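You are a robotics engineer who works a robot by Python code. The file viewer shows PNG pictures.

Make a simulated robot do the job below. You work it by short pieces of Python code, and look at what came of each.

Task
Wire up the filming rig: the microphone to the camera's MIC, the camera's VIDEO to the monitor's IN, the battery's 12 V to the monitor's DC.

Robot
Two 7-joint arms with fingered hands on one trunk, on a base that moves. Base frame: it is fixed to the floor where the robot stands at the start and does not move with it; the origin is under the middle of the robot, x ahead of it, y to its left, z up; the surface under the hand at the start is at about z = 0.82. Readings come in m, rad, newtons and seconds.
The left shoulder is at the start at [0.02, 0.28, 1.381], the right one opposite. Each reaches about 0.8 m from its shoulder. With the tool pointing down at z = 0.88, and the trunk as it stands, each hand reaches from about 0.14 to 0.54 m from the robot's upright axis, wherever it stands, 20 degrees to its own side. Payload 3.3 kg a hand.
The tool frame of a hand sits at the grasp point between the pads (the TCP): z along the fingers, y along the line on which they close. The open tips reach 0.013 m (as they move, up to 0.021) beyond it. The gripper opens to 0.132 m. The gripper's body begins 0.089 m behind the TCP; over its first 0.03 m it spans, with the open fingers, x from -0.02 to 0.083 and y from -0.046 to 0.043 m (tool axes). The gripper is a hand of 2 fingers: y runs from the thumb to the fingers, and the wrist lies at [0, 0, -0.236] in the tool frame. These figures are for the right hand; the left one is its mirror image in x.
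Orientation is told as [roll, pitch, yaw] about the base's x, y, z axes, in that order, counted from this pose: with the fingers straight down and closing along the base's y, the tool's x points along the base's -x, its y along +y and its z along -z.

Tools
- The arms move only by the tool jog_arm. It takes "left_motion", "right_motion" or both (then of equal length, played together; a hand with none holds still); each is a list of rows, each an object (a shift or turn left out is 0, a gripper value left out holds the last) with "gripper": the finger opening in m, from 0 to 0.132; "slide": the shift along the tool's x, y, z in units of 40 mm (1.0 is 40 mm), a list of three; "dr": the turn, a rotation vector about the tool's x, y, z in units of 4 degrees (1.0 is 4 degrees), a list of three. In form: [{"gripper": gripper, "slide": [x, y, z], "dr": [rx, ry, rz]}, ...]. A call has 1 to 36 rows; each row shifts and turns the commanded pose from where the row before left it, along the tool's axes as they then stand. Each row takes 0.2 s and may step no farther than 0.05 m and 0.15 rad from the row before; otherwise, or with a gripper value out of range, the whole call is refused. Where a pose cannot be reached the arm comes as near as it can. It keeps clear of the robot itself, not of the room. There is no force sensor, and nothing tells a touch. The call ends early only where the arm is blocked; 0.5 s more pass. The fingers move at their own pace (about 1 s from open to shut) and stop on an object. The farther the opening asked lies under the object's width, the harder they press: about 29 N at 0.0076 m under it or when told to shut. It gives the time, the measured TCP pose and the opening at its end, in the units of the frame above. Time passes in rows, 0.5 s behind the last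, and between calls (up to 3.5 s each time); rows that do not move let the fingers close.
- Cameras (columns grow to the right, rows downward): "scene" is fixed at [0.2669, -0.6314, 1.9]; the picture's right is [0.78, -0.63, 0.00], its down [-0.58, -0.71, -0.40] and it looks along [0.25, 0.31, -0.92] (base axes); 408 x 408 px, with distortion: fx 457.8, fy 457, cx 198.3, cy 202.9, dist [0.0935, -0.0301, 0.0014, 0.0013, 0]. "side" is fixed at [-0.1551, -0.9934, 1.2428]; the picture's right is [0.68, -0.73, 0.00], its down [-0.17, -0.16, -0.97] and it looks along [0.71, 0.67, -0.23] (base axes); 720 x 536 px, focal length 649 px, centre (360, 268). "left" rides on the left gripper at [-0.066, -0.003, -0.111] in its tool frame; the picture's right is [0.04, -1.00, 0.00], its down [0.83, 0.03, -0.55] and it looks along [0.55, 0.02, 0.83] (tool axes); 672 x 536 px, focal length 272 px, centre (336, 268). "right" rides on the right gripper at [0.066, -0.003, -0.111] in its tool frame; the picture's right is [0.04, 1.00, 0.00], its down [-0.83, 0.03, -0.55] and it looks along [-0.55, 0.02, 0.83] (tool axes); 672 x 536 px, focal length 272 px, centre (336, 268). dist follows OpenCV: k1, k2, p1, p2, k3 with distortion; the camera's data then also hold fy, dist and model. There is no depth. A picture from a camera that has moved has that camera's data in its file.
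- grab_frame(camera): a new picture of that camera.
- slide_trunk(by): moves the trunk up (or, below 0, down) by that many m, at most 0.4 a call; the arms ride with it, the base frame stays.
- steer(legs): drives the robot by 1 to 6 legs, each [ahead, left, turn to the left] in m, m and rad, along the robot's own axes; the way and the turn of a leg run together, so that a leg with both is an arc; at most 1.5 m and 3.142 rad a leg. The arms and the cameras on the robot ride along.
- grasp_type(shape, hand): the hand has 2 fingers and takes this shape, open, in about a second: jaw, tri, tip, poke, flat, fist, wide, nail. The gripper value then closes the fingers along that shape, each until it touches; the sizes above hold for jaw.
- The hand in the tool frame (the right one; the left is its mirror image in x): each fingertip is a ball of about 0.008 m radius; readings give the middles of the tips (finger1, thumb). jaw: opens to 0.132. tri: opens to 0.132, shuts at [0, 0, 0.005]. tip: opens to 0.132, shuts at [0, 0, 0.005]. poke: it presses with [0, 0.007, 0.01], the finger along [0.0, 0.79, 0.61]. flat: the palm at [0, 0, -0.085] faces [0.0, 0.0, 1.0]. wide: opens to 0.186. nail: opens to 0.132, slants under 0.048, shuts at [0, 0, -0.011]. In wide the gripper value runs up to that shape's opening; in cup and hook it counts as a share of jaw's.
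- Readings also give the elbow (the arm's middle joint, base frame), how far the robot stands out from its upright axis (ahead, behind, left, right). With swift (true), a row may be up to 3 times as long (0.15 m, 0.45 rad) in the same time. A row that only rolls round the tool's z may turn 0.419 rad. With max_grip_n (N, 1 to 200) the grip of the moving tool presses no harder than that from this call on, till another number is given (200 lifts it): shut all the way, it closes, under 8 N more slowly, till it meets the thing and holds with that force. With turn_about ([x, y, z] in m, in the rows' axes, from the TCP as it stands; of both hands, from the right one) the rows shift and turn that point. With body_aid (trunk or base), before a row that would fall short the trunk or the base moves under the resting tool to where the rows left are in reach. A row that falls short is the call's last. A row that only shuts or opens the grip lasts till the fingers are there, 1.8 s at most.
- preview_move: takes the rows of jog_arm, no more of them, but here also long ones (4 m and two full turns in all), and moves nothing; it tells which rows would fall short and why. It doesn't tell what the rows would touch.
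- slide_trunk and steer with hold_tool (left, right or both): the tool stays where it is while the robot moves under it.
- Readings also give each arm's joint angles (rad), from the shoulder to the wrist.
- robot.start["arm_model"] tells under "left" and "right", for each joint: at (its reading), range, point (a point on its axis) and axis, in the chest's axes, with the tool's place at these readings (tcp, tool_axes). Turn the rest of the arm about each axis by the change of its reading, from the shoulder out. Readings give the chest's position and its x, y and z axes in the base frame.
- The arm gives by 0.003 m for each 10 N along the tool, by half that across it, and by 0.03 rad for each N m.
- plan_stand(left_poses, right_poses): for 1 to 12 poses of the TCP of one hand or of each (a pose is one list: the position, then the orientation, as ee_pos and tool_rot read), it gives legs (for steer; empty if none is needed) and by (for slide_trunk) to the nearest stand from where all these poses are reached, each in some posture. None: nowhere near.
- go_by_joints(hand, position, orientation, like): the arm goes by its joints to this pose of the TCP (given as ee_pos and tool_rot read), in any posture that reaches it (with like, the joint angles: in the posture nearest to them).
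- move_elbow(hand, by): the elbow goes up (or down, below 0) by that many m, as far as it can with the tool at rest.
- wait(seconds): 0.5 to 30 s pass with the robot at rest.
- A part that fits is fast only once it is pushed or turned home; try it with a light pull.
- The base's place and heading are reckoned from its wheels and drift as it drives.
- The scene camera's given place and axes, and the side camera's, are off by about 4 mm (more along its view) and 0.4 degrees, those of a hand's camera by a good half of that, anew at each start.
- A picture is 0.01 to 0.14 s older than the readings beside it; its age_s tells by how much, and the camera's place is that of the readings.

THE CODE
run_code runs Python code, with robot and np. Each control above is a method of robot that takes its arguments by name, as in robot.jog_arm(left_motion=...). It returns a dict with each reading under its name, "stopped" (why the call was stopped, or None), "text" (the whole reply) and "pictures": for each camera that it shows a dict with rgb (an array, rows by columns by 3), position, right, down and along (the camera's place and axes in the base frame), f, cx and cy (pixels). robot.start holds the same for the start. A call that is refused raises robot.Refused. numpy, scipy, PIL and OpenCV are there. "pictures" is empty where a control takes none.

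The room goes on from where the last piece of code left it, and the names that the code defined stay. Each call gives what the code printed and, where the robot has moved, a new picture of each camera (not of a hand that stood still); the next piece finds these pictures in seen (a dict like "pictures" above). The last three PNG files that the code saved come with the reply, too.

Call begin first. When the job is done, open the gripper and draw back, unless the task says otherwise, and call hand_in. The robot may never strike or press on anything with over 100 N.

Request:
begin()

```text
The code runs in /workdir/runs/start0.
clock: 0.0
left_ee_pos: [0.2817, -0.029, 1.2391]
left_tool_rot: [0.002, 0.003, 0.0]
left_gripper_width: 0.1319
left_shape: jaw
left_fingertips: [[-0.0004, 0.0735, 0.0056], [0.0004, -0.0753, 0.0047]]
left_joint angles: [2.178, -0.244, -1.559, 1.504, -1.461, 0.592, -1.356]
left_elbow: [0.2478, 0.1831, 1.536]
right_ee_pos: [0.318, -0.3036, 1.1664]
right_tool_rot: [-0.001, 0.0, 0.0]
right_gripper_width: 0.1317
right_shape: jaw
right_fingertips: [[-0.0002, 0.0743, 0.0048], [0.0002, -0.0744, 0.005]]
right_joint angles: [-0.648, 2.492, 0.677, 2.222, -0.969, 0.412, 1.375]
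right_elbow: [0.1845, -0.4449, 1.5603]
trunk travel left (down, up): [-0.662, 0.099]
robot x, y, heading: [0.0014, 0.0057, -0.003]
stands out: [0.374, 0.282, 0.341, 0.518]
chest position: [0.0047, -0.0022, 1.3799]
chest axes: [[1.0, 0.0, -0.0047], [0.0, 1.0, 0.0018], [0.0047, -0.0018, 1.0]]
at 0 s; pictures: scene, right, left, side
```

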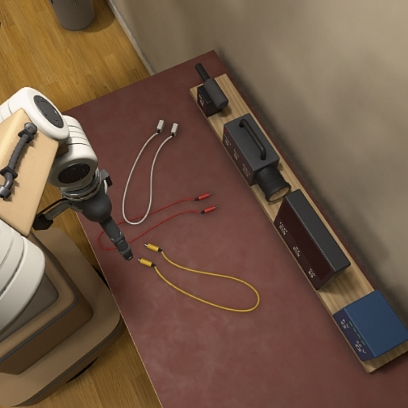

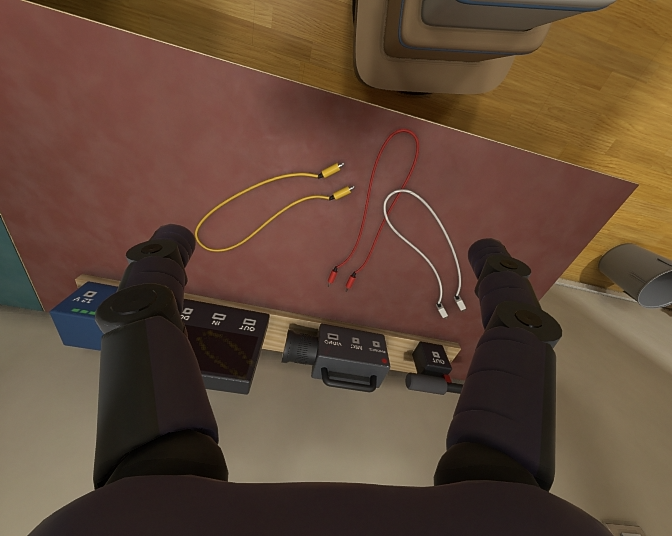

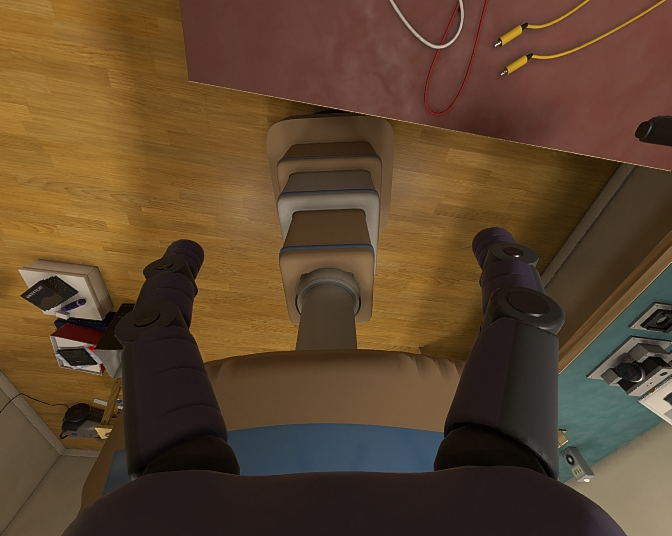

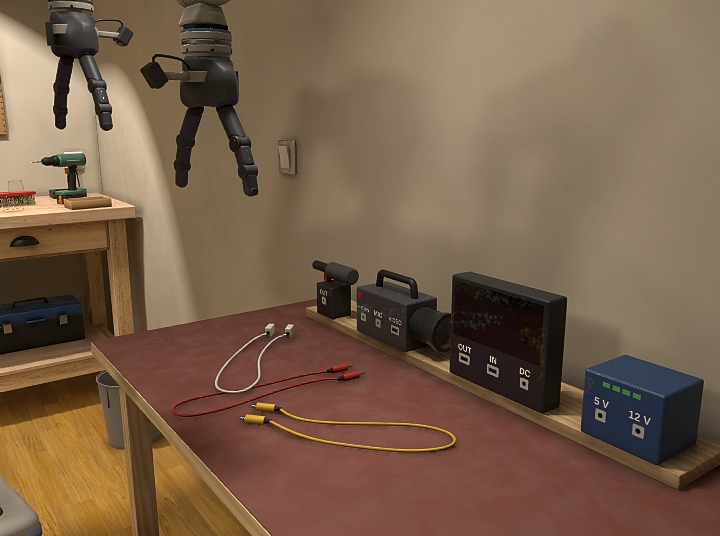

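```python
from PIL import Image
import cv2, json
S=robot.start
print(S.keys())
for k,v in S['pictures'].items():
    print(k,{a:b for a,b in v.items() if a!='rgb'})
print(S['arm_model'])
def crop(rgb,box,s,name):
    im=Image.fromarray(np.asarray(rgb).astype(np.uint8)).crop(box)
    im=im.resize((int(im.width*s),int(im.height*s)),Image.BICUBIC); im.save(name)
P=S['pictures']
crop(P['side']['rgb'],(280,240,720,500),3,'a.png')
crop(P['right']['rgb'],(160,100,500,420),3.5,'b.png')
crop(P['scene']['rgb'],(80,40,408,408),3,'c.png')
```

```text
dict_keys(['stopped', 'text', 'clock', 'left_ee_pos', 'left_tool_rot', 'left_gripper_width', 'left_shape', 'left_fingertips', 'left_joint angles', 'left_elbow', 'right_ee_pos', 'right_tool_rot', 'right_gripper_width', 'right_shape', 'right_fingertips', 'right_joint angles', 'right_elbow', 'trunk travel left (down, up)', 'robot x, y, heading', 'stands out', 'chest position', 'chest axes', 'pictures', 'arm_model'])
scene {'position': array([ 0.2669, -0.6314,  1.9   ]), 'right': array([ 0.7767, -0.6299,  0.    ]), 'down': array([-0.5772, -0.7116, -0.4006]), 'along': array([ 0.2523,  0.3111, -0.9163]), 'f': 457.8, 'cx': 198.3, 'cy': 202.9, 'fy': 457.0, 'dist': array([ 0.0935, -0.0301,  0.0014,  0.0013,  0.    ]), 'model': 'radial', 'age_s': 0.051}
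right {'position': array([ 0.2526, -0.3066,  1.2768]), 'right': array([-4.010e-02,  9.992e-01,  1.000e-04]), 'down': array([0.8332, 0.0334, 0.552 ]), 'along': array([ 0.5516,  0.0222, -0.8339]), 'f': 272.2, 'cx': 336.0, 'cy': 268.0, 'age_s': 0.043}
left {'position': array([ 0.3479, -0.0306,  1.3495]), 'right': array([-4.000e-02, -9.992e-01, -8.000e-04]), 'down': array([-0.8315,  0.0328,  0.5546]), 'along': array([-0.5541,  0.0229, -0.8322]), 'f': 272.2, 'cx': 336.0, 'cy': 268.0, 'age_s': 0.044}
side {'position': array([-0.1551, -0.9934,  1.2428]), 'right': array([ 0.6844, -0.7291,  0.    ]), 'down': array([-0.1658, -0.1557, -0.9738]), 'along': array([ 0.71  ,  0.6665, -0.2275]), 'f': 649.1, 'cx': 360.0, 'cy': 268.0, 'age_s': 0.053}
{'left': {'at': [2.17765, -0.244, -1.55823, 1.5043, -1.46136, 0.59167, -1.35612], 'range': [[-1.15192, 2.96706], [-0.40143, 2.56563], [-2.56563, 2.56563], [0.03491, 2.51327], [-1.46608, 1.46608], [-2.00713, 2.00713], [-3.00197, 3.00197]], 'point': [[0.0157, 0.2166, 0.0006], [0.0157, 0.2827, 0.0005], [0.0852, 0.2616, 0.049], [0.2415, 0.1851, 0.1589], [0.2342, -0.0148, 0.1572], [0.2732, -0.0233, 0.0987], [0.2735, -0.0235, 0.0437]], 'axis': [[0.0, -1.0, 0.0018], [-0.5728, 0.0015, 0.8197], [-0.7954, 0.2407, -0.5563], [0.5703, -0.0137, -0.8214], [-0.8073, 0.1756, -0.5634], [0.2133, 0.977, -0.001], [-0.0065, 0.0025, 1.0]], 'slides': [False, False, False, False, False, False, False], 'tcp': [0.2747, -0.0239, -0.1377], 'tool_axes': [[-1.0, 0.0002, -0.0065], [0.0002, 1.0, -0.0025], [0.0065, -0.0025, -1.0]]}, 'right': {'at': [-0.64664, 2.49303, 0.67771, 2.22163, -0.96848, 0.41277, 1.37567], 'range': [[-1.15192, 2.96706], [-0.40143, 2.56563], [-2.56563, 2.56563], [0.03491, 2.51327], [-1.46608, 1.46608], [-2.00713, 2.00713], [-3.00197, 3.00197]], 'point':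 [[0.0157, -0.2117, 0.0013], [0.0157, -0.2778, 0.0014], [0.0574, -0.3304, 0.0572], [0.179, -0.4392, 0.1827], [0.281, -0.2932, 0.0916], [0.3093, -0.2989, 0.027], [0.3097, -0.2991, -0.028]], 'axis': [[0.0, -1.0, 0.0018], [-0.8, 0.0011, 0.6], [0.4782, -0.6029, 0.6386], [-0.2192, 0.6222, 0.7515], [0.8957, -0.1772, 0.4079], [0.1947, 0.9809, -0.0014], [0.007, -0.0029, -1.0]], 'slides': [False, False, False, False, False, False, False], 'tcp': [0.3109, -0.2996, -0.2094], 'tool_axes': [[-1.0, 0.0007, -0.007], [0.0008, 1.0, -0.0029], [0.007, -0.0029, -1.0]]}}
at 0 s; pictures: a.png, b.png, c.png
```

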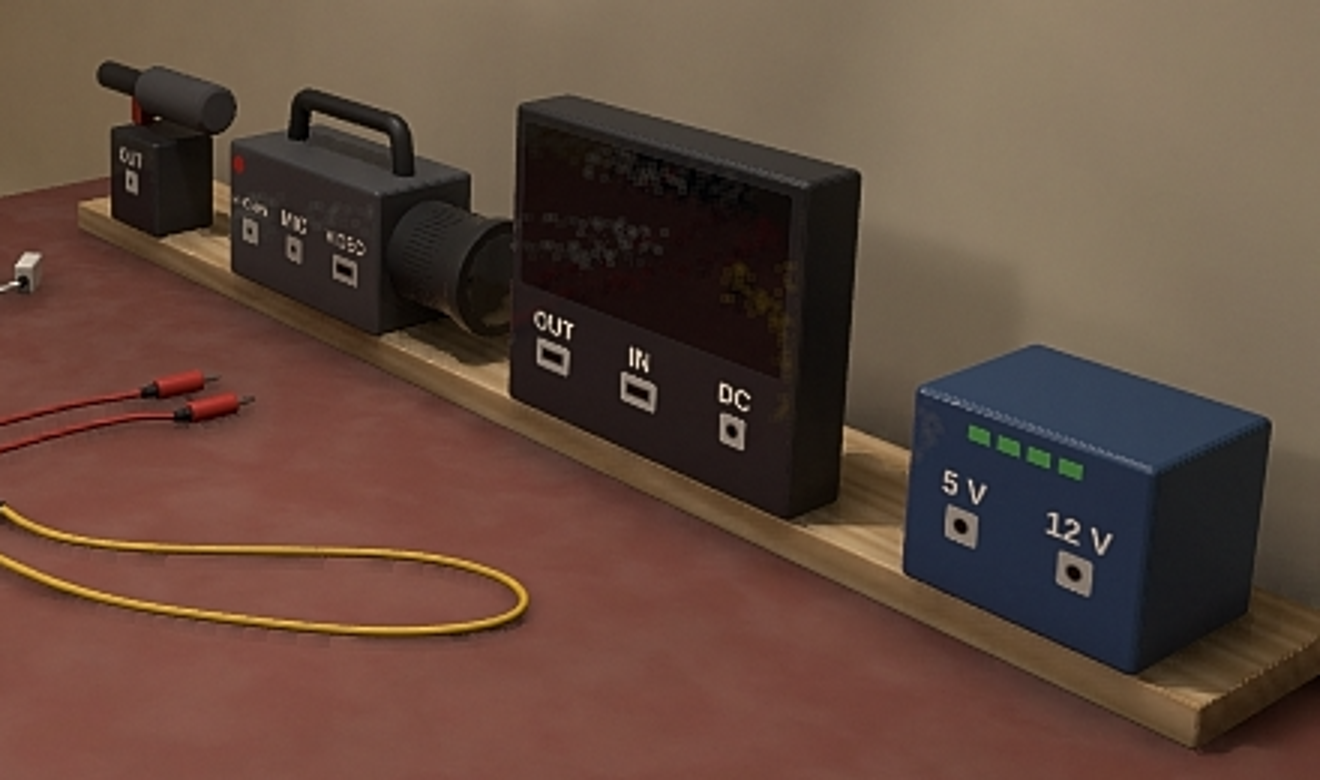

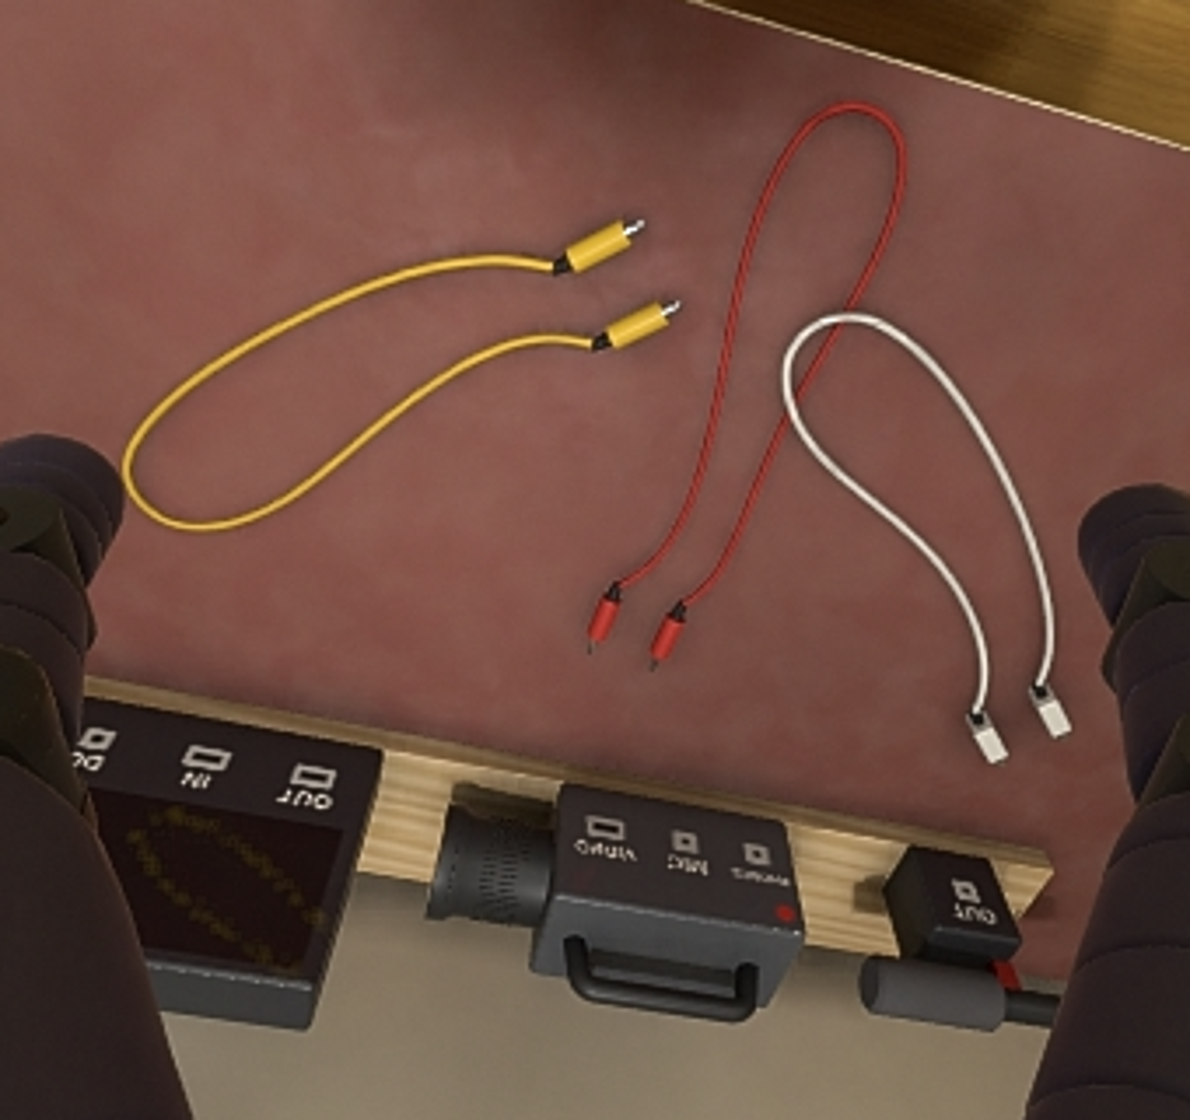

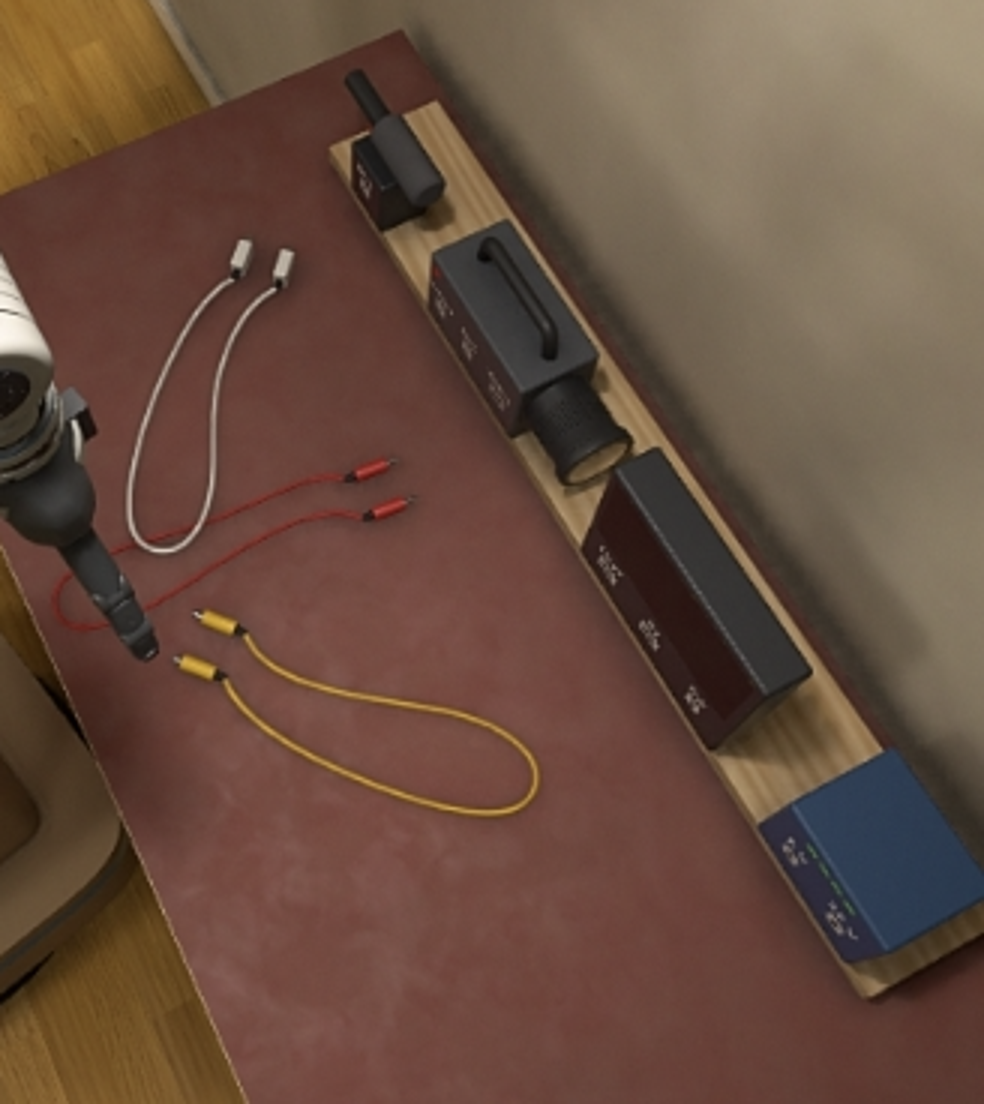

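```python
from scipy.spatial.transform import Rotation as Rot
np.set_printoptions(precision=4,suppress=True,linewidth=160)
def ray(c,u,v):
    if 'dist' in c and c['dist'] is not None:
        K=np.array([[c['f'],0,c['cx']],[0,c.get('fy',c['f']),c['cy']],[0,0,1]])
        x,y=cv2.undistortPoints(np.array([[[u,v]]],float),K,np.array(c['dist'])).ravel()
    else:
        x=(u-c['cx'])/c['f']; y=(v-c['cy'])/c['f']
    d=np.array(c['along'])+x*np.array(c['right'])+y*np.array(c['down'])
    return np.array(c['position'],float),d/np.linalg.norm(d)
def proj(c,p):
    q=np.array(p)-c['position']; Z=q@c['along']; x=q@c['right']/Z; y=q@c['down']/Z
    if 'dist' in c and c['dist'] is not None:
        k1,k2,p1,p2,k3=c['dist']; r2=x*x+y*y; g=1+k1*r2+k2*r2*r2
        x,y=x*g+2*p1*x*y+p2*(r2+2*x*x), y*g+p1*(r2+2*y*y)+2*p2*x*y
    return np.array([c['cx']+c['f']*x,c['cy']+c.get('fy',c['f'])*y])
def onz(c,u,v,z):
    o,d=ray(c,u,v); return o+d*(z-o[2])/d[2]
def tri(obs):
    A=np.zeros((3,3));b=np.zeros(3)
    for c,u,v in obs:
        o,d=ray(c,u,v); M=np.eye(3)-np.outer(d,d); A+=M; b+=M@o
    p=np.linalg.solve(A,b)
    return p,[np.round(proj(c,p)-[u,v],1) for c,u,v in obs]
sd=lambda x,y:(P['side'],280+x/3,240+y/3)
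rt=lambda x,y:(P['right'],160+x/3.5,100+y/3.5)
sc=lambda x,y:(P['scene'],80+x/3,40+y/3)
for n,o in dict(micout=[sd(131,182),rt(965,891),sc(361,187)],phones=[sd(250,232),rt(757,853)],mic=[sd(293,250),rt(684,841)],video=[sd(344,271),rt(605,827)],
   OUT=[sd(553,357),rt(313,777)],IN=[sd(638,393),rt(206,759)],DC=[sd(732,432),rt(96,739)],v5=[sd(961,526),sc(790,857)],v12=[sd(1074,574),sc(832,922)],
   red1=[sd(180,383),rt(668,638),sc(373,469)],red2=[sd(214,406),rt(604,619),sc(391,508)],
   y1=[(P['side'],266,406),rt(637,326),sc(219,622)],y2=[(P['side'],254,419),rt(598,247),sc(198,667)],
   w1=[(P['side'],270,329),rt(1052,715),sc(242,256)],w2=[(P['side'],289,330),rt(989,742),sc(284,266)]).items():
    print(n,*tri(o))
for u,v in [(188,80),(672,168)]: print('edge',onz(P['left'],u,v,0.82))
for u,v in [(20,0),(638,184)]: print('edge',onz(P['right'],u,v,0.82))
for u,v in [(213,50),(64,112),(161,408)]: print('edge',onz(P['scene'],u,v,0.82))
print(S['text'])
```

```text
micout [ 0.7383 -0.0589  0.8745] [array([ 2.5, -1.2]), array([ 2.2, -1.2]), array([0. , 0.9])]
phones [ 0.7034 -0.2003  0.8773] [array([ 1.6, -1.4]), array([ 0.8, -1.8])]
mic [ 0.6929 -0.2459  0.8784] [array([ 1.7, -1.6]), array([ 0.8, -1.9])]
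video [ 0.6832 -0.2942  0.8783] [array([ 1.6, -1.6]), array([ 0.8, -1.8])]
OUT [ 0.6494 -0.4633  0.8785] [array([ 1.4, -1.6]), array([ 0.8, -1.5])]
IN [ 0.6374 -0.5216  0.8787] [array([ 1.5, -1.7]), array([ 0.9, -1.6])]
DC [ 0.6248 -0.58    0.8789] [array([ 1.4, -1.6]), array([ 0.9, -1.4])]
v5 [ 0.6073 -0.7006  0.8753] [array([ 3.7, -0.2]), array([-2.2, -0.8])]
v12 [ 0.5985 -0.75    0.8739] [array([ 3.1, -0.2]), array([-1.7, -0.7])]
red1 [ 0.5831 -0.2609  0.8264] [array([ 3.1, -0.6]), array([ 0.9, -0.5]), array([-1.3,  0.3])]
red2 [ 0.5715 -0.2988  0.8266] [array([ 3.1, -0.5]), array([ 1. , -0.2]), array([-1.4,  0.4])]
y1 [ 0.3986 -0.289   0.8275] [array([ 2.7, -0.3]), array([ 1. , -0.3]), array([-1. ,  0.5])]
y2 [ 0.3626 -0.3084  0.8264] [array([ 3.4, -0.5]), array([ 1.3, -0.6]), array([-1.2,  0.6])]
w1 [ 0.6262 -0.0213  0.8308] [array([ 2.9, -0.8]), array([ 1.2, -1.5]), array([-0.7,  0.1])]
w2 [ 0.6489 -0.0542  0.8312] [array([ 3.3, -1. ]), array([ 1.4, -1.7]), array([-0.8,  0.2])]
edge [0.3662 0.2063 0.82  ]
edge [ 0.1957 -0.6549  0.82  ]
edge [ 0.1789 -0.6948  0.82  ]
edge [0.3663 0.2031 0.82  ]
edge [0.9126 0.0953 0.82  ]
edge [0.4479 0.187  0.82  ]
edge [ 0.2034 -0.5837  0.82  ]
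clock: 0.0
left_ee_pos: [0.2817, -0.029, 1.2391]
left_tool_rot: [0.002, 0.003, 0.0]
left_gripper_width: 0.1319
left_shape: jaw
left_fingertips: [[-0.0004, 0.0735, 0.0056], [0.0004, -0.0753, 0.0047]]
left_joint angles: [2.178, -0.244, -1.559, 1.504, -1.461, 0.592, -1.356]
left_elbow: [0.2478, 0.1831, 1.536]
right_ee_pos: [0.318, -0.3036, 1.1664]
right_tool_rot: [-0.001, 0.0, 0.0]
right_gripper_width: 0.1317
right_shape: jaw
right_fingertips: [[-0.0002, 0.0743, 0.0048], [0.0002, -0.0744, 0.005]]
right_joint angles: [-0.648, 2.492, 0.677, 2.222, -0.969, 0.412, 1.375]
right_elbow: [0.1845, -0.4449, 1.5603]
trunk travel left (down, up): [-0.662, 0.099]
robot x, y, heading: [0.0014, 0.0057, -0.003]
stands out: [0.374, 0.282, 0.341, 0.518]
chest position: [0.0047, -0.0022, 1.3799]
chest axes: [[1.0, 0.0, -0.0047], [0.0, 1.0, 0.0018], [0.0047, -0.0018, 1.0]]
at 0 s; pictures: none, as the robot has not moved
```

```python
R0=np.diag([-1.,1,-1])
def rpy2R(r): return Rot.from_euler('xyz',r).as_matrix()@R0
def R2rpy(R): return Rot.from_matrix(R@R0).as_euler('xyz')
last=dict(S)
def upd(r):
    global last
    last.update({k:v for k,v in r.items() if k!='pictures'}); return r
def pose(h): return np.array(last[h+'_ee_pos']),rpy2R(last[h+'_tool_rot'])
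YAW=np.radians(-11.8)
nv=np.array([np.cos(YAW),np.sin(YAW),0]); tv=np.array([-np.sin(YAW),np.cos(YAW),0]); zv=np.array([0,0,1.])
def W(d,s,z): return d*nv+s*tv+z*zv
def T(p): return np.array([p@nv,p@tv,p[2]])
for z in (0.15,0.25,0.35):
    print(z,'base front',onz(P['left'],330,115,z),onz(P['right'],440,93,z),onz(P['scene'],124,315,z))
print(tri([(P['left'],280,158),(P['right'],510,60)]))
print(tri([(P['left'],279,196),(P['right'],543,23)]))
def pl(p,r): return [float(x) for x in list(p)+list(r)]
for s in (0.093,-0.1,-0.38,-0.61):
    print(s,robot.plan_stand(right_poses=[pl(W(0.72,s,0.878),[0,-0.52,YAW]),pl(W(0.62,s,0.83),[0,-0.52,YAW])])['text'])
crop(P['left']['rgb'],(220,60,440,400),3,'a.png')
crop(P['side']['rgb'],(20,0,300,220),4,'b.png')
```

```text
0.15 base front [ 0.2579 -0.0028  0.15  ] [0.2532 0.056  0.15  ] [ 0.2441 -0.2179  0.15  ]
0.25 base front [ 0.2654 -0.0051  0.25  ] [0.2531 0.0238 0.25  ] [ 0.2454 -0.2416  0.25  ]
0.35 base front [ 0.2729 -0.0075  0.35  ] [ 0.2531 -0.0084  0.35  ] [ 0.2467 -0.2652  0.35  ]
(array([0.1598, 0.1692, 0.347 ]), [array([ 0.8, -3.4]), array([ 3.5, -4.9])])
(array([0.0933, 0.149 , 0.5016]), [array([ 3. , -8.8]), array([ 13.9, -16. ])])
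0.093 legs: [[0.075, 0.075, 0.0], [0.0, 0.0, 0.524]]
by: -0.1
-0.1 legs: [[0.075, 0.0, 0.0], [0.0, 0.0, 0.262]]
by: -0.1
-0.38 legs: [[0.075, -0.075, 0.0]]
by: -0.2
-0.61 legs: [[0.15, -0.15, 0.0]]
by: -0.2
at 0 s; pictures: scene, side, a.png, b.png
```

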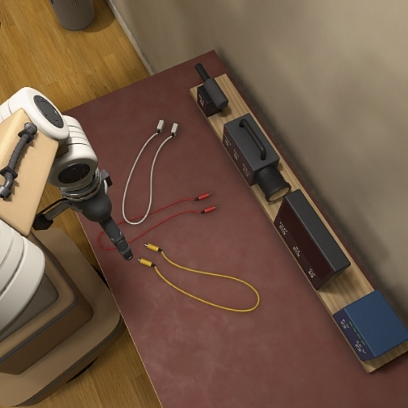

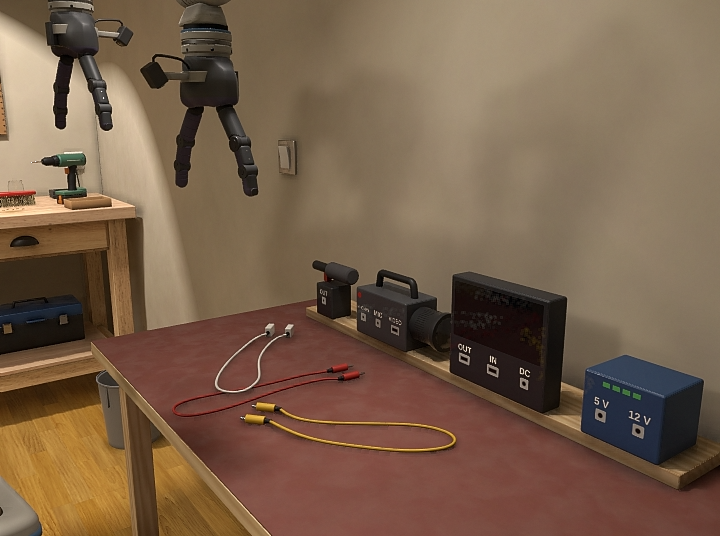

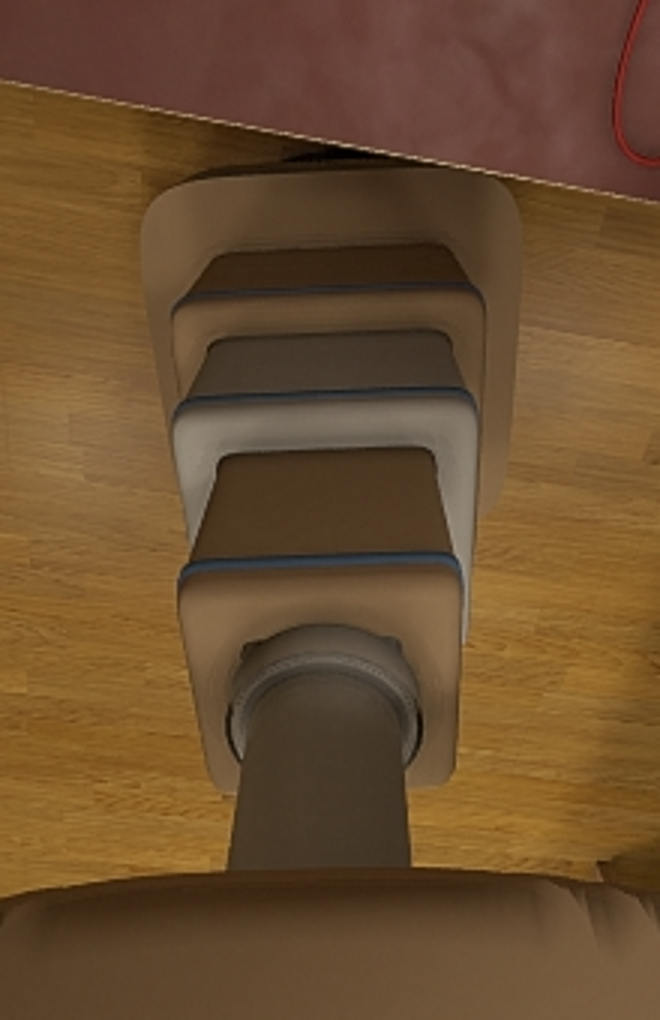

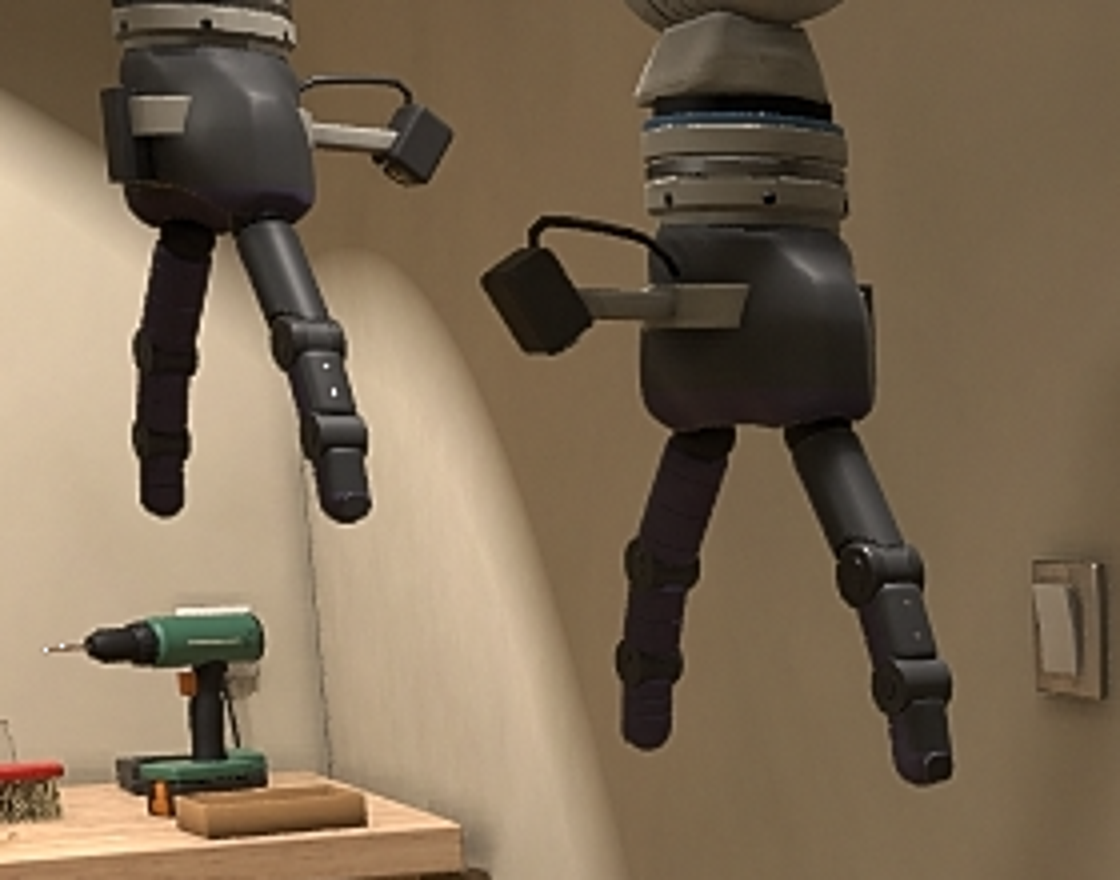

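```python
from scipy.optimize import least_squares
AM=S['arm_model']
def fk(h,q,full=False):
    m=AM[h]; R=np.eye(3); t=np.zeros(3); pts=[]
    for i in range(7):
        a=np.array(m['axis'][i]); a=a/np.linalg.norm(a); p=np.array(m['point'][i])
        pts.append(R@p+t)
        Ri=Rot.from_rotvec(a*(q[i]-m['at'][i])).as_matrix(); ti=p-Ri@p
        t=R@ti+t; R=R@Ri
    p=R@np.array(m['tcp'])+t; Rt=R@np.array(m['tool_axes']).T
    return (p,Rt,pts) if full else (p,Rt)
def chest(): return np.array(last['chest position']),np.array(last['chest axes']).T
def ik(h,p,R,q0,ch=None,w=0.002):
    cp,cR=ch or chest(); pc=cR.T@(p-cp); Rc=cR.T@R
    rg=np.array(AM[h]['range']); mid=rg.mean(1); hw=(rg[:,1]-rg[:,0])/2
    def f(q):
        a,b=fk(h,q); return np.r_[a-pc,0.2*Rot.from_matrix(b@Rc.T).as_rotvec(),w*((q-mid)/hw)**3]
    r=least_squares(f,np.clip(q0,rg[:,0]+1e-3,rg[:,1]-1e-3),bounds=(rg[:,0],rg[:,1]),max_nfev=80)
    e=np.linalg.norm(r.fun[:6]); mg=np.min(np.minimum(r.x-rg[:,0],rg[:,1]-r.x))
    el=cR@fk(h,r.x,True)[2][3]+cp
    return r.x,e,mg,el
def iks(h,p,R,ch=None,n=14):
    rg=np.array(AM[h]['range']); out=[]; rs=np.random.RandomState(0)
    for i in range(n):
        q,e,mg,el=ik(h,p,R,rs.uniform(rg[:,0],rg[:,1]),ch)
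        if e<0.002 and not any(np.abs(q-o[0]).max()<0.3 for o in out): out.append((q,e,mg,el))
    return sorted(out,key=lambda o:-o[2])
def Rtool(h,az,th,roll=0):
    # fingers lean by th (deg) toward azimuth az (deg, from table normal, + left); camera on the near side; roll about the horizontal lean direction
    R=Rot.from_euler('z',YAW+np.radians(az)).as_matrix()@Rot.from_euler('x',np.radians(roll)).as_matrix()@Rot.from_euler('y',-np.radians(th)).as_matrix()@R0
    return R if h=='right' else R@np.diag([-1.,-1,1])
def rows_to(p0,Ra,p1,Rb,step=0.03,rstep=0.12,n=None,grip=None):
    rv=Rot.from_matrix(Ra.T@Rb).as_rotvec()
    if n is None: n=max(1,int(np.ceil(np.linalg.norm(p1-p0)/step)),int(np.ceil(np.linalg.norm(rv)/rstep)))
    rows=[];R=Ra
    for i in range(n):
        r={'slide':[float(x) for x in R.T@(p1-p0)/n/0.04],'dr':[float(x) for x in rv/n/np.radians(4)]}
        if grip is not None: r['gripper']=float(grip)
        rows.append(r); R=R@Rot.from_rotvec(rv/n).as_matrix()
    return rows
ch=(W(0.165,-0.12,1.20),Rot.from_euler('z',YAW).as_matrix())
for h,p,R in [('left',W(0.715,0.093,0.878),Rtool('left',0,30)),('left',W(0.62,-0.136,0.83),Rtool('left',0,30)),('left',W(0.715,-0.1,0.878),Rtool('left',0,30)),('right',W(0.715,-0.1,0.878),Rtool('right',0,30)),('right',W(0.62,-0.176,0.83),Rtool('right',0,30)),('right',W(0.66,0.0,0.88),Rtool('right',60,30))]:
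    print(h,T(p))
    for q,e,mg,el in iks(h,p,R,ch): print('   ',q,round(e,4),round(mg,2),T(el))
print(T(onz(P['side'],135,400,0.78)), T(onz(P['side'],92,343,0.82)))
for u,v in [(279,251),(374,246)]:
    for z in (0.7,0.8,0.9): print(z,onz(P['left'],u,v,z))
print(tri([(P['left'],281,251),(P['right'],612,2)]))
```

```text
left [0.715 0.093 0.878]
    [ 1.5632  0.4266 -1.7913  1.4355 -1.0576 -0.4142  0.9535] 0.0 0.41 [0.4572 0.258  1.1929]
    [ 0.56   -0.0097 -0.1989  1.5598 -0.1114 -1.6007 -1.2611] 0.0 0.39 [0.3595 0.1538 0.9691]
left [ 0.62  -0.136  0.83 ]
    [ 0.6401 -0.1706 -0.9508  1.3732 -0.1517 -1.5825 -0.4587] 0.0 0.23 [0.3636 0.0901 0.9839]
    [ 1.3763 -0.2605 -1.7379  1.1197 -1.272  -0.6289  1.3421] 0.0001 0.14 [0.449  0.0605 1.1439]
left [ 0.715 -0.1    0.878]
    [ 0.9996 -0.1979 -0.7012  0.9395 -0.8701 -1.356  -0.0048] 0.0 0.2 [0.43   0.0873 1.0671]
right [ 0.715 -0.1    0.878]
    [ 1.0653 -0.2952 -0.7784  0.7739 -0.7381 -1.288  -0.047 ] 0.0 0.11 [ 0.4295 -0.2943  1.0875]
right [ 0.62  -0.176  0.83 ]
    [ 0.523   0.0108 -0.9005  1.6337  0.1741 -1.6263 -0.8431] 0.0 0.38 [ 0.3422 -0.3792  0.9582]
    [ 1.5228 -0.0363 -1.941   1.4968 -1.1788 -0.5411  1.5325] 0.0 0.29 [ 0.47   -0.3609  1.1781]
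right [0.66 0.   0.88]
    [ 1.4867 -0.3284 -1.752   0.6574 -0.888   0.0903 -0.0038] 0.0001 0.07 [ 0.4461 -0.2776  1.1745]
    [ 1.144  -0.3609 -0.6443  0.5521 -0.9953 -0.8201 -0.8794] 0.0001 0.04 [ 0.4329 -0.2792  1.1123]
[0.3213 0.0384 0.78  ] [0.3068 0.2555 0.82  ]
0.7 [-0.0222  0.1418  0.7   ]
0.8 [0.0348 0.1153 0.8   ]
0.9 [0.0918 0.0887 0.9   ]
0.7 [-0.0168 -0.1189  0.7   ]
0.8 [ 0.0394 -0.1053  0.8   ]
0.9 [ 0.0955 -0.0917  0.9   ]
(array([0.1101, 0.0655, 0.8354]), [array([ 13.3, -23.8]), array([ 69.2, -54. ])])
at 0 s; pictures: none, as the robot has not moved
```

```python
r=upd(robot.steer(legs=[[0,0,-0.203],[0,-0.135,0],[0.15,0,0]]))
print(r['text'])
```

```text
clock: 3.6
left_ee_pos: [0.3884, -0.2399, 1.2393]
left_tool_rot: [0.002, -0.001, -0.197]
left_gripper_width: 0.1319
left_shape: jaw
left_fingertips: [[-0.0004, 0.0735, 0.0056], [0.0004, -0.0753, 0.0047]]
left_joint angles: [2.18, -0.246, -1.557, 1.504, -1.463, 0.593, -1.354]
left_elbow: [0.3958, -0.026, 1.5377]
right_ee_pos: [0.3708, -0.517, 1.1666]
right_tool_rot: [0.003, 0.001, -0.196]
right_gripper_width: 0.1317
right_shape: jaw
right_fingertips: [[-0.0002, 0.0743, 0.0048], [0.0002, -0.0744, 0.005]]
right_joint angles: [-0.644, 2.491, 0.677, 2.225, -0.969, 0.414, 1.375]
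right_elbow: [0.2124, -0.6297, 1.5608]
trunk travel left (down, up): [-0.662, 0.099]
robot x, y, heading: [0.1241, -0.1601, -0.191]
stands out: [0.372, 0.292, 0.341, 0.519]
chest position: [0.1236, -0.16, 1.3798]
chest axes: [[0.9809, -0.1942, -0.0037], [0.1942, 0.981, 0.0018], [0.0033, -0.0024, 1.0]]
at 4 s; pictures: scene, right, left, side
```

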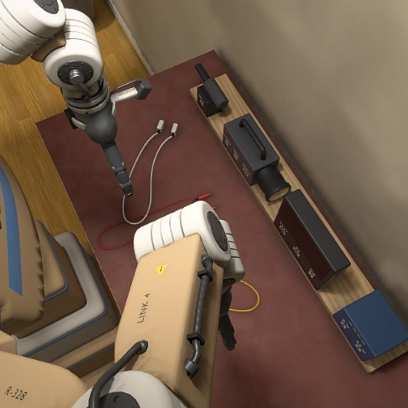

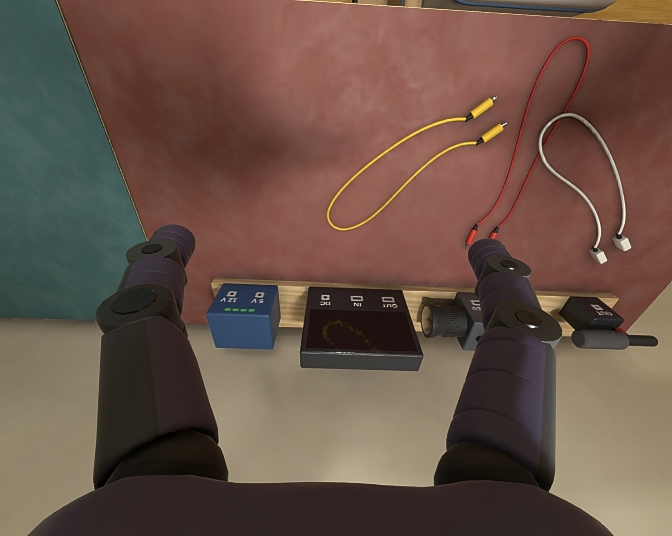

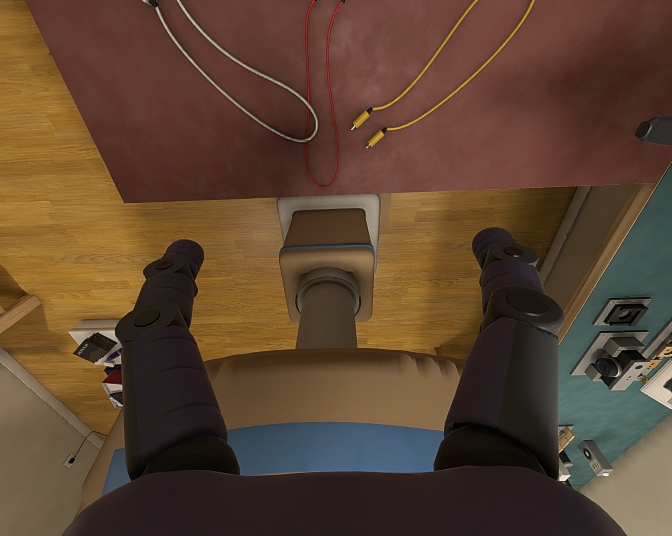

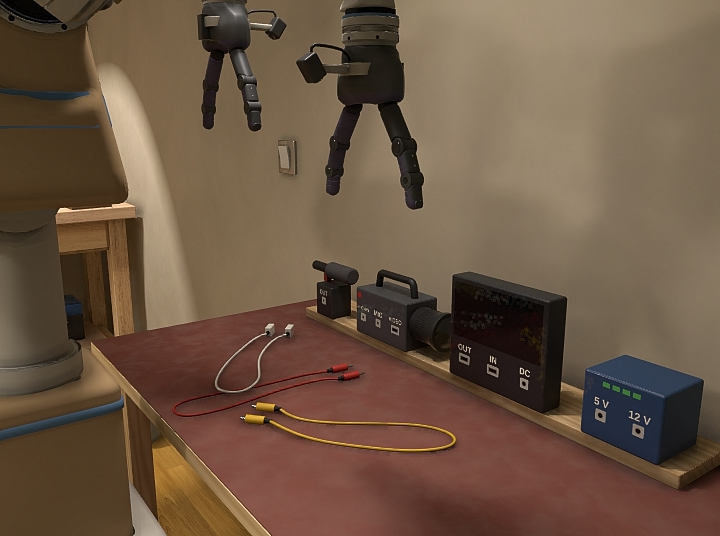

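```python
for h,p,R in [('left',W(0.58,0.12,1.17),Rtool('left',0,30)),('right',W(0.58,-0.40,1.17),Rtool('right',0,30))]:
    sols=iks(h,p,R)
    for q,e,mg,el in sols: print(h,q,round(e,4),round(mg,2),T(el))
```

```text
left [ 2.1504  0.6133 -2.0739  2.2055 -1.1505 -0.2342  1.5206] 0.0 0.31 [0.3836 0.3011 1.5075]
left [-0.9206  2.5652  0.962   2.2092 -1.0585 -0.2216  1.5317] 0.0001 0.0 [0.3791 0.2931 1.5233]
right [ 2.1584  0.7291 -2.0787  2.2406 -1.1726 -0.2441  1.4596] 0.0 0.27 [ 0.3763 -0.5824  1.4986]
right [-0.8488  2.4849  0.8576  2.247  -1.0045 -0.2256  1.4769] 0.0001 0.08 [ 0.3692 -0.5677  1.5277]
at 4 s; pictures: none, as the robot has not moved
```

```python
def gj(h,p,R,like=None):
    kw=dict(hand=h,position=[float(x) for x in p],orientation=[float(x) for x in R2rpy(R)])
    if like is not None: kw['like']=[float(x) for x in like]
    r=upd(robot.go_by_joints(**kw)); return r
def st(*hs):
    for h in hs or ('left','right'):
        p,R=pose(h); print(h,'T',T(p),'rpy',np.array(last[h+'_tool_rot']),'w',last[h+'_gripper_width'],'q',np.array(last[h+'_joint angles']),'el',T(np.array(last[h+'_elbow'])))
    if last.get('stopped'): print('STOPPED',last['stopped'])
try:
    r=gj('left',W(0.58,0.12,1.17),Rtool('left',0,30),[2.15,0.61,-2.07,2.2,-1.15,-0.23,1.52]); st('left')
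    r=gj('right',W(0.58,-0.42,1.17),Rtool('right',0,30),[2.15,0.73,-2.07,2.24,-1.17,-0.24,1.46]); st('right')
except robot.Refused as e: print('refused',e)
print(last['text'])
```

```text
left T [0.5813 0.1192 1.1691] rpy [0.002 0.524 2.933] w 0.1319 q [ 2.119  0.639 -2.012  2.224 -1.203 -0.243  1.524] el [0.383  0.3042 1.5003]
refused it found no way there; nothing moved
clock: 7.2
left_ee_pos: [0.5934, -0.0022, 1.1691]
left_tool_rot: [0.002, 0.524, 2.933]
left_gripper_width: 0.1319
left_shape: jaw
left_fingertips: [[-0.0004, 0.0735, 0.0056], [0.0004, -0.0753, 0.0047]]
left_joint angles: [2.119, 0.639, -2.012, 2.224, -1.203, -0.243, 1.524]
left_elbow: [0.4371, 0.2195, 1.5003]
right_ee_pos: [0.3727, -0.5161, 1.1666]
right_tool_rot: [0.002, 0.003, -0.196]
right_gripper_width: 0.1317
right_shape: jaw
right_fingertips: [[-0.0002, 0.0743, 0.0048], [0.0002, -0.0744, 0.005]]
right_joint angles: [-0.646, 2.491, 0.675, 2.22, -0.969, 0.414, 1.37]
right_elbow: [0.2124, -0.6297, 1.5608]
trunk travel left (down, up): [-0.662, 0.099]
robot x, y, heading: [0.1236, -0.1601, -0.191]
stands out: [0.449, 0.292, 0.502, 0.517]
chest position: [0.1248, -0.1592, 1.3791]
chest axes: [[0.9809, -0.1943, -0.0048], [0.1943, 0.9809, 0.0002], [0.0047, -0.0011, 1.0]]
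at 7 s; pictures: scene, left, side
```

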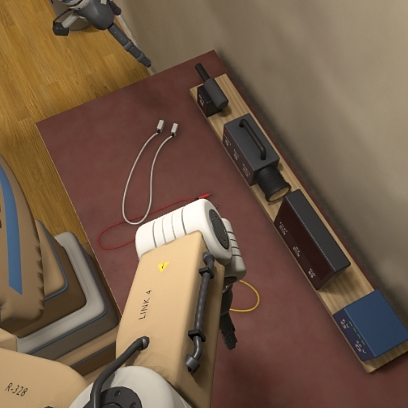

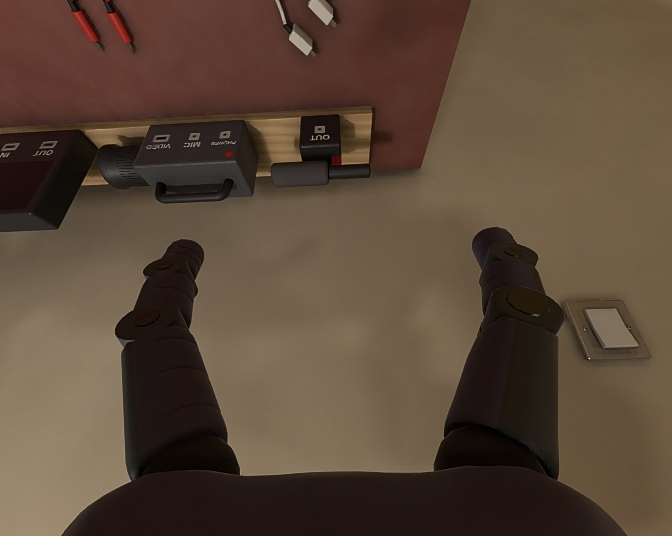

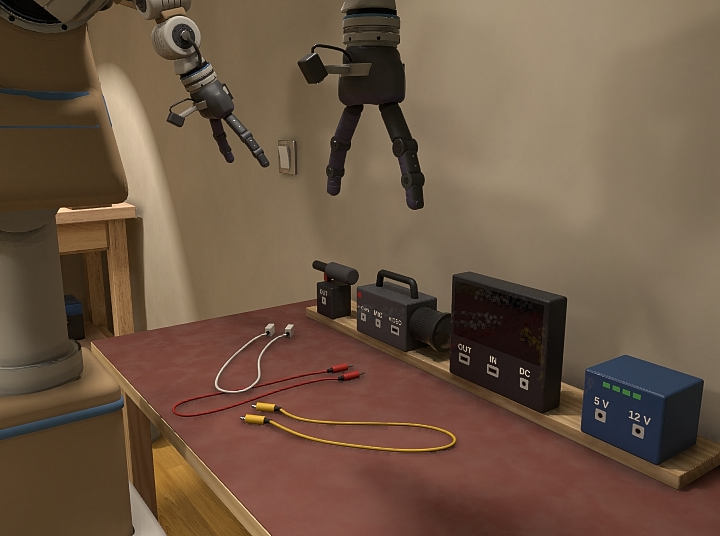

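```python
cp,cR=chest()
for q in ([-0.65,1.6,0.68,1.9,-1.0,-0.2,1.4],[-0.65,1.6,0.68,2.2,-1.0,-0.3,1.4],[1.0,1.57,-0.97,2.2,-1.0,-0.3,1.4],[2.0,1.5,-1.97,2.2,-1.0,-0.3,1.4],[2.0,1.5,-2.3,2.2,-1.0,-0.3,1.4],[2.0,1.5,-2.4,2.0,-1.0,-0.5,1.4],[-0.4,1.6,0,2.0,-1.0,-0.5,1.4]):
    p,R,pts=fk('right',q,True); print(q,T(cR@p+cp),T((cR@R)[:,2]),T((cR@R)[:,0]),'el',T(cR@pts[3]+cp))
```

```text
[-0.65, 1.6, 0.68, 1.9, -1.0, -0.2, 1.4] [ 0.5818 -0.6481  1.1432] [ 0.589  -0.0204 -0.8079] [-0.3652  0.8851 -0.2886] el [ 0.2098 -0.6981  1.3884]
[-0.65, 1.6, 0.68, 2.2, -1.0, -0.3, 1.4] [ 0.5604 -0.5627  1.1455] [ 0.612   0.0624 -0.7884] [-0.554   0.7453 -0.371 ] el [ 0.2098 -0.6981  1.3884]
[1.0, 1.57, -0.97, 2.2, -1.0, -0.3, 1.4] [ 0.5577 -0.5637  1.1416] [ 0.6129  0.0706 -0.787 ] [-0.5412  0.7632 -0.3531] el [ 0.2048 -0.6988  1.3815]
[2.0, 1.5, -1.97, 2.2, -1.0, -0.3, 1.4] [ 0.5671 -0.5459  1.1461] [ 0.6081  0.086  -0.7892] [-0.5883  0.7163 -0.3753] el [ 0.2233 -0.696   1.3901]
[2.0, 1.5, -2.3, 2.2, -1.0, -0.3, 1.4] [ 0.4695 -0.5567  1.0351] [ 0.321   0.0596 -0.9452] [-0.6736  0.7159 -0.1837] el [ 0.2221 -0.6964  1.3809]
[2.0, 1.5, -2.4, 2.0, -1.0, -0.5, 1.4] [ 0.4738 -0.6727  1.0152] [ 0.3098 -0.2449 -0.9188] [-0.4893  0.7874 -0.3749] el [ 0.2211 -0.6965  1.3782]
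[-0.4, 1.6, 0, 2.0, -1.0, -0.5, 1.4] [ 0.4597 -0.6873  1.0149] [ 0.2972 -0.2586 -0.9192] [-0.4466  0.8132 -0.3732] el [ 0.2057 -0.6987  1.3776]
at 7 s; pictures: none, as the robot has not moved
```

```python
def gq(h,q):
    cp,cR=chest(); p,R=fk(h,q); return gj(h,cR@p+cp,cR@R,q)
try:
    for q in ([-0.65,1.6,0.68,2.2,-1.0,-0.3,1.4],[0.7,1.57,-0.67,2.2,-1.0,-0.3,1.4],[2.0,1.5,-1.97,2.2,-1.0,-0.3,1.4]):
        gq('right',q); st('right')
    r=gj('right',W(0.58,-0.42,1.17),Rtool('right',0,30),[2.15,0.73,-2.07,2.24,-1.17,-0.24,1.46]); st('right')
except robot.Refused as e: print('refused',e)
```

```text
right T [ 0.5606 -0.5626  1.1457] rpy [ 0.558 -0.377 -1.14 ] w 0.1317 q [-0.642  1.597  0.674  2.218 -1.007 -0.309  1.417] el [ 0.2112 -0.7012  1.3884]
right T [ 0.5548 -0.5642  1.1452] rpy [ 0.575 -0.362 -1.159] w 0.1317 q [-0.623  1.55   0.682  2.227 -1.031 -0.307  1.41 ] el [ 0.202  -0.7055  1.3813]
right T [ 0.5642 -0.5473  1.1495] rpy [ 0.554 -0.385 -1.09 ] w 0.1317 q [-0.803  1.644  0.89   2.236 -1.042 -0.274  1.447] el [ 0.2163 -0.6986  1.3852]
right T [ 0.5805 -0.4185  1.171 ] rpy [ 0.005 -0.524 -0.206] w 0.1317 q [ 2.206  0.812 -2.075  2.262 -1.19  -0.208  1.401] el [ 0.3563 -0.6044  1.4884]
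at 22 s; pictures: scene, right, side
```

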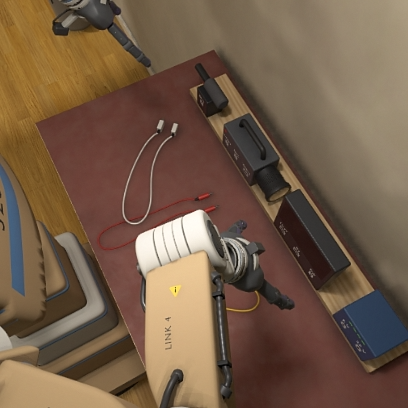

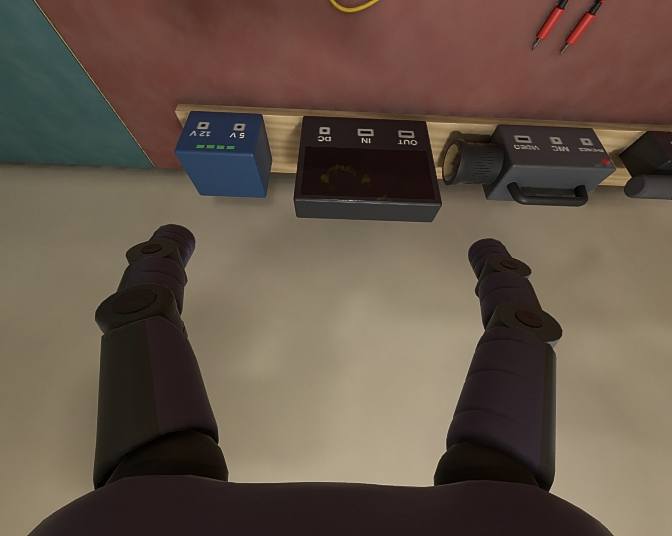

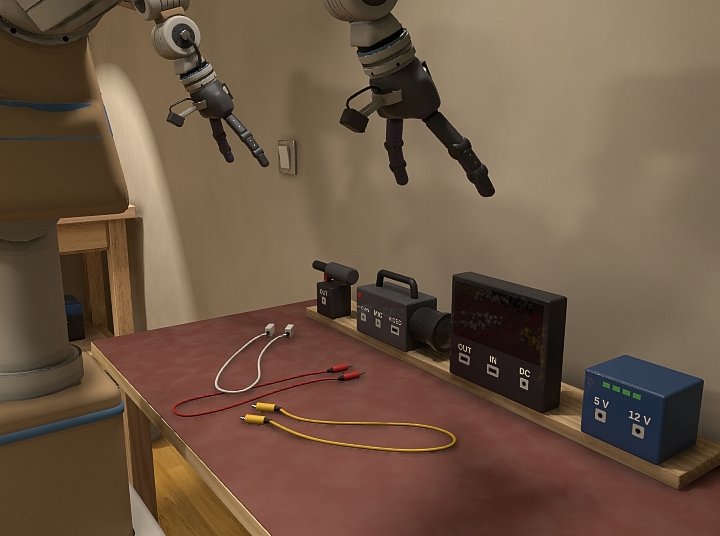

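```python
r=upd(robot.slide_trunk(by=-0.17)); st(); print(last['chest position'],last['chest axes'])
def jog(h,rows,**kw):
    r=upd(robot.jog_arm(**{h+'_motion':rows},**kw))
    if r.get('stopped'): print('STOPPED:',r['stopped'])
    return r
def mv(h,p,R=None,step=0.03,rstep=0.1,grip=None,n=None,**kw):
    p0,Ra=pose(h)
    if R is None: R=Ra
    rows=rows_to(p0,Ra,np.array(p),R,step,rstep,n,grip)
    for i in range(0,len(rows),36):
        r=jog(h,rows[i:i+36],**kw)
        if r.get('stopped'): break
    p1,R1=pose(h)
    e=np.linalg.norm(p1-p); er=np.linalg.norm(Rot.from_matrix(R1@R.T).as_rotvec())
    if e>0.002 or er>0.015: print('  off by',T(p1-p),round(er,3))
    return r
def view(c,center=None,half=(60,45),s=8,name='a.png',marks=(),grid=10,gamma=1.0):
    # enlarged crop with pixel ticks
    from PIL import ImageDraw
    if center is None: center=(c['cx'],c['cy'])
    if len(center)==3: center=proj(c,center)
    u0=int(round(center[0]))-half[0]; v0=int(round(center[1]))-half[1]
    a=np.asarray(c['rgb']).astype(float)
    a=(255*(a/255)**gamma).astype(np.uint8)
    im=Image.fromarray(a).crop((u0,v0,u0+2*half[0],v0+2*half[1]))
    im=im.resize((im.width*s,im.height*s),Image.BICUBIC); d=ImageDraw.Draw(im)
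    for u in range((u0//grid+1)*grid,u0+2*half[0],grid):
        x=(u-u0+0.5)*s; d.line([x,0,x,7],fill=(0,255,255)); d.text((x-8,8),str(u),fill=(0,255,255))
    for v in range((v0//grid+1)*grid,v0+2*half[1],grid):
        y=(v-v0+0.5)*s; d.line([0,y,7,y],fill=(0,255,255)); d.text((9,y-5),str(v),fill=(0,255,255))
    for m in marks:
        if len(m)==3: m=proj(c,m)
        x=(m[0]-u0+0.5)*s;y=(m[1]-v0+0.5)*s
        d.line([x-5,y,x+5,y],fill=(0,255,0)); d.line([x,y-5,x,y+5],fill=(0,255,0))
    if name: im.save(name)
    return im
r=mv('left',W(0.64,0.10,0.89),Rtool('left',0,20)); st('left')
L1=r['pictures']['left']
view(L1,W(0.63,0.09,0.83),half=(90,70),s=6)
```

```text
left T [0.5795 0.1189 1.0008] rpy [0.002 0.524 2.933] w 0.1319 q [ 1.951  0.693 -1.696  2.234 -1.457 -0.248  1.522] el [0.3955 0.3149 1.2836]
right T [ 0.5797 -0.4203  1.0011] rpy [ 0.005 -0.524 -0.206] w 0.1317 q [ 1.946  0.878 -1.677  2.274 -1.459 -0.243  1.398] el [ 0.375  -0.615   1.2724]
[0.1273, -0.1613, 1.2015] [[0.9806, -0.1942, -0.027], [0.1943, 0.9809, 0.0003], [0.0264, -0.0056, 0.9996]]
left T [0.6414 0.101  0.8892] rpy [-0.007  0.35   2.939] w 0.1319 q [ 1.784  0.48  -1.969  1.674 -1.114 -0.192  1.169] el [0.4384 0.2645 1.2397]
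Traceback (most recent call last):
  File "code10", line 39, in <module>
    L1=r['pictures']['left']
       ~~~~~~~~~~~~~^^^^^^^^
KeyError: 'left'
at 27 s; pictures: scene, right, left, side
```

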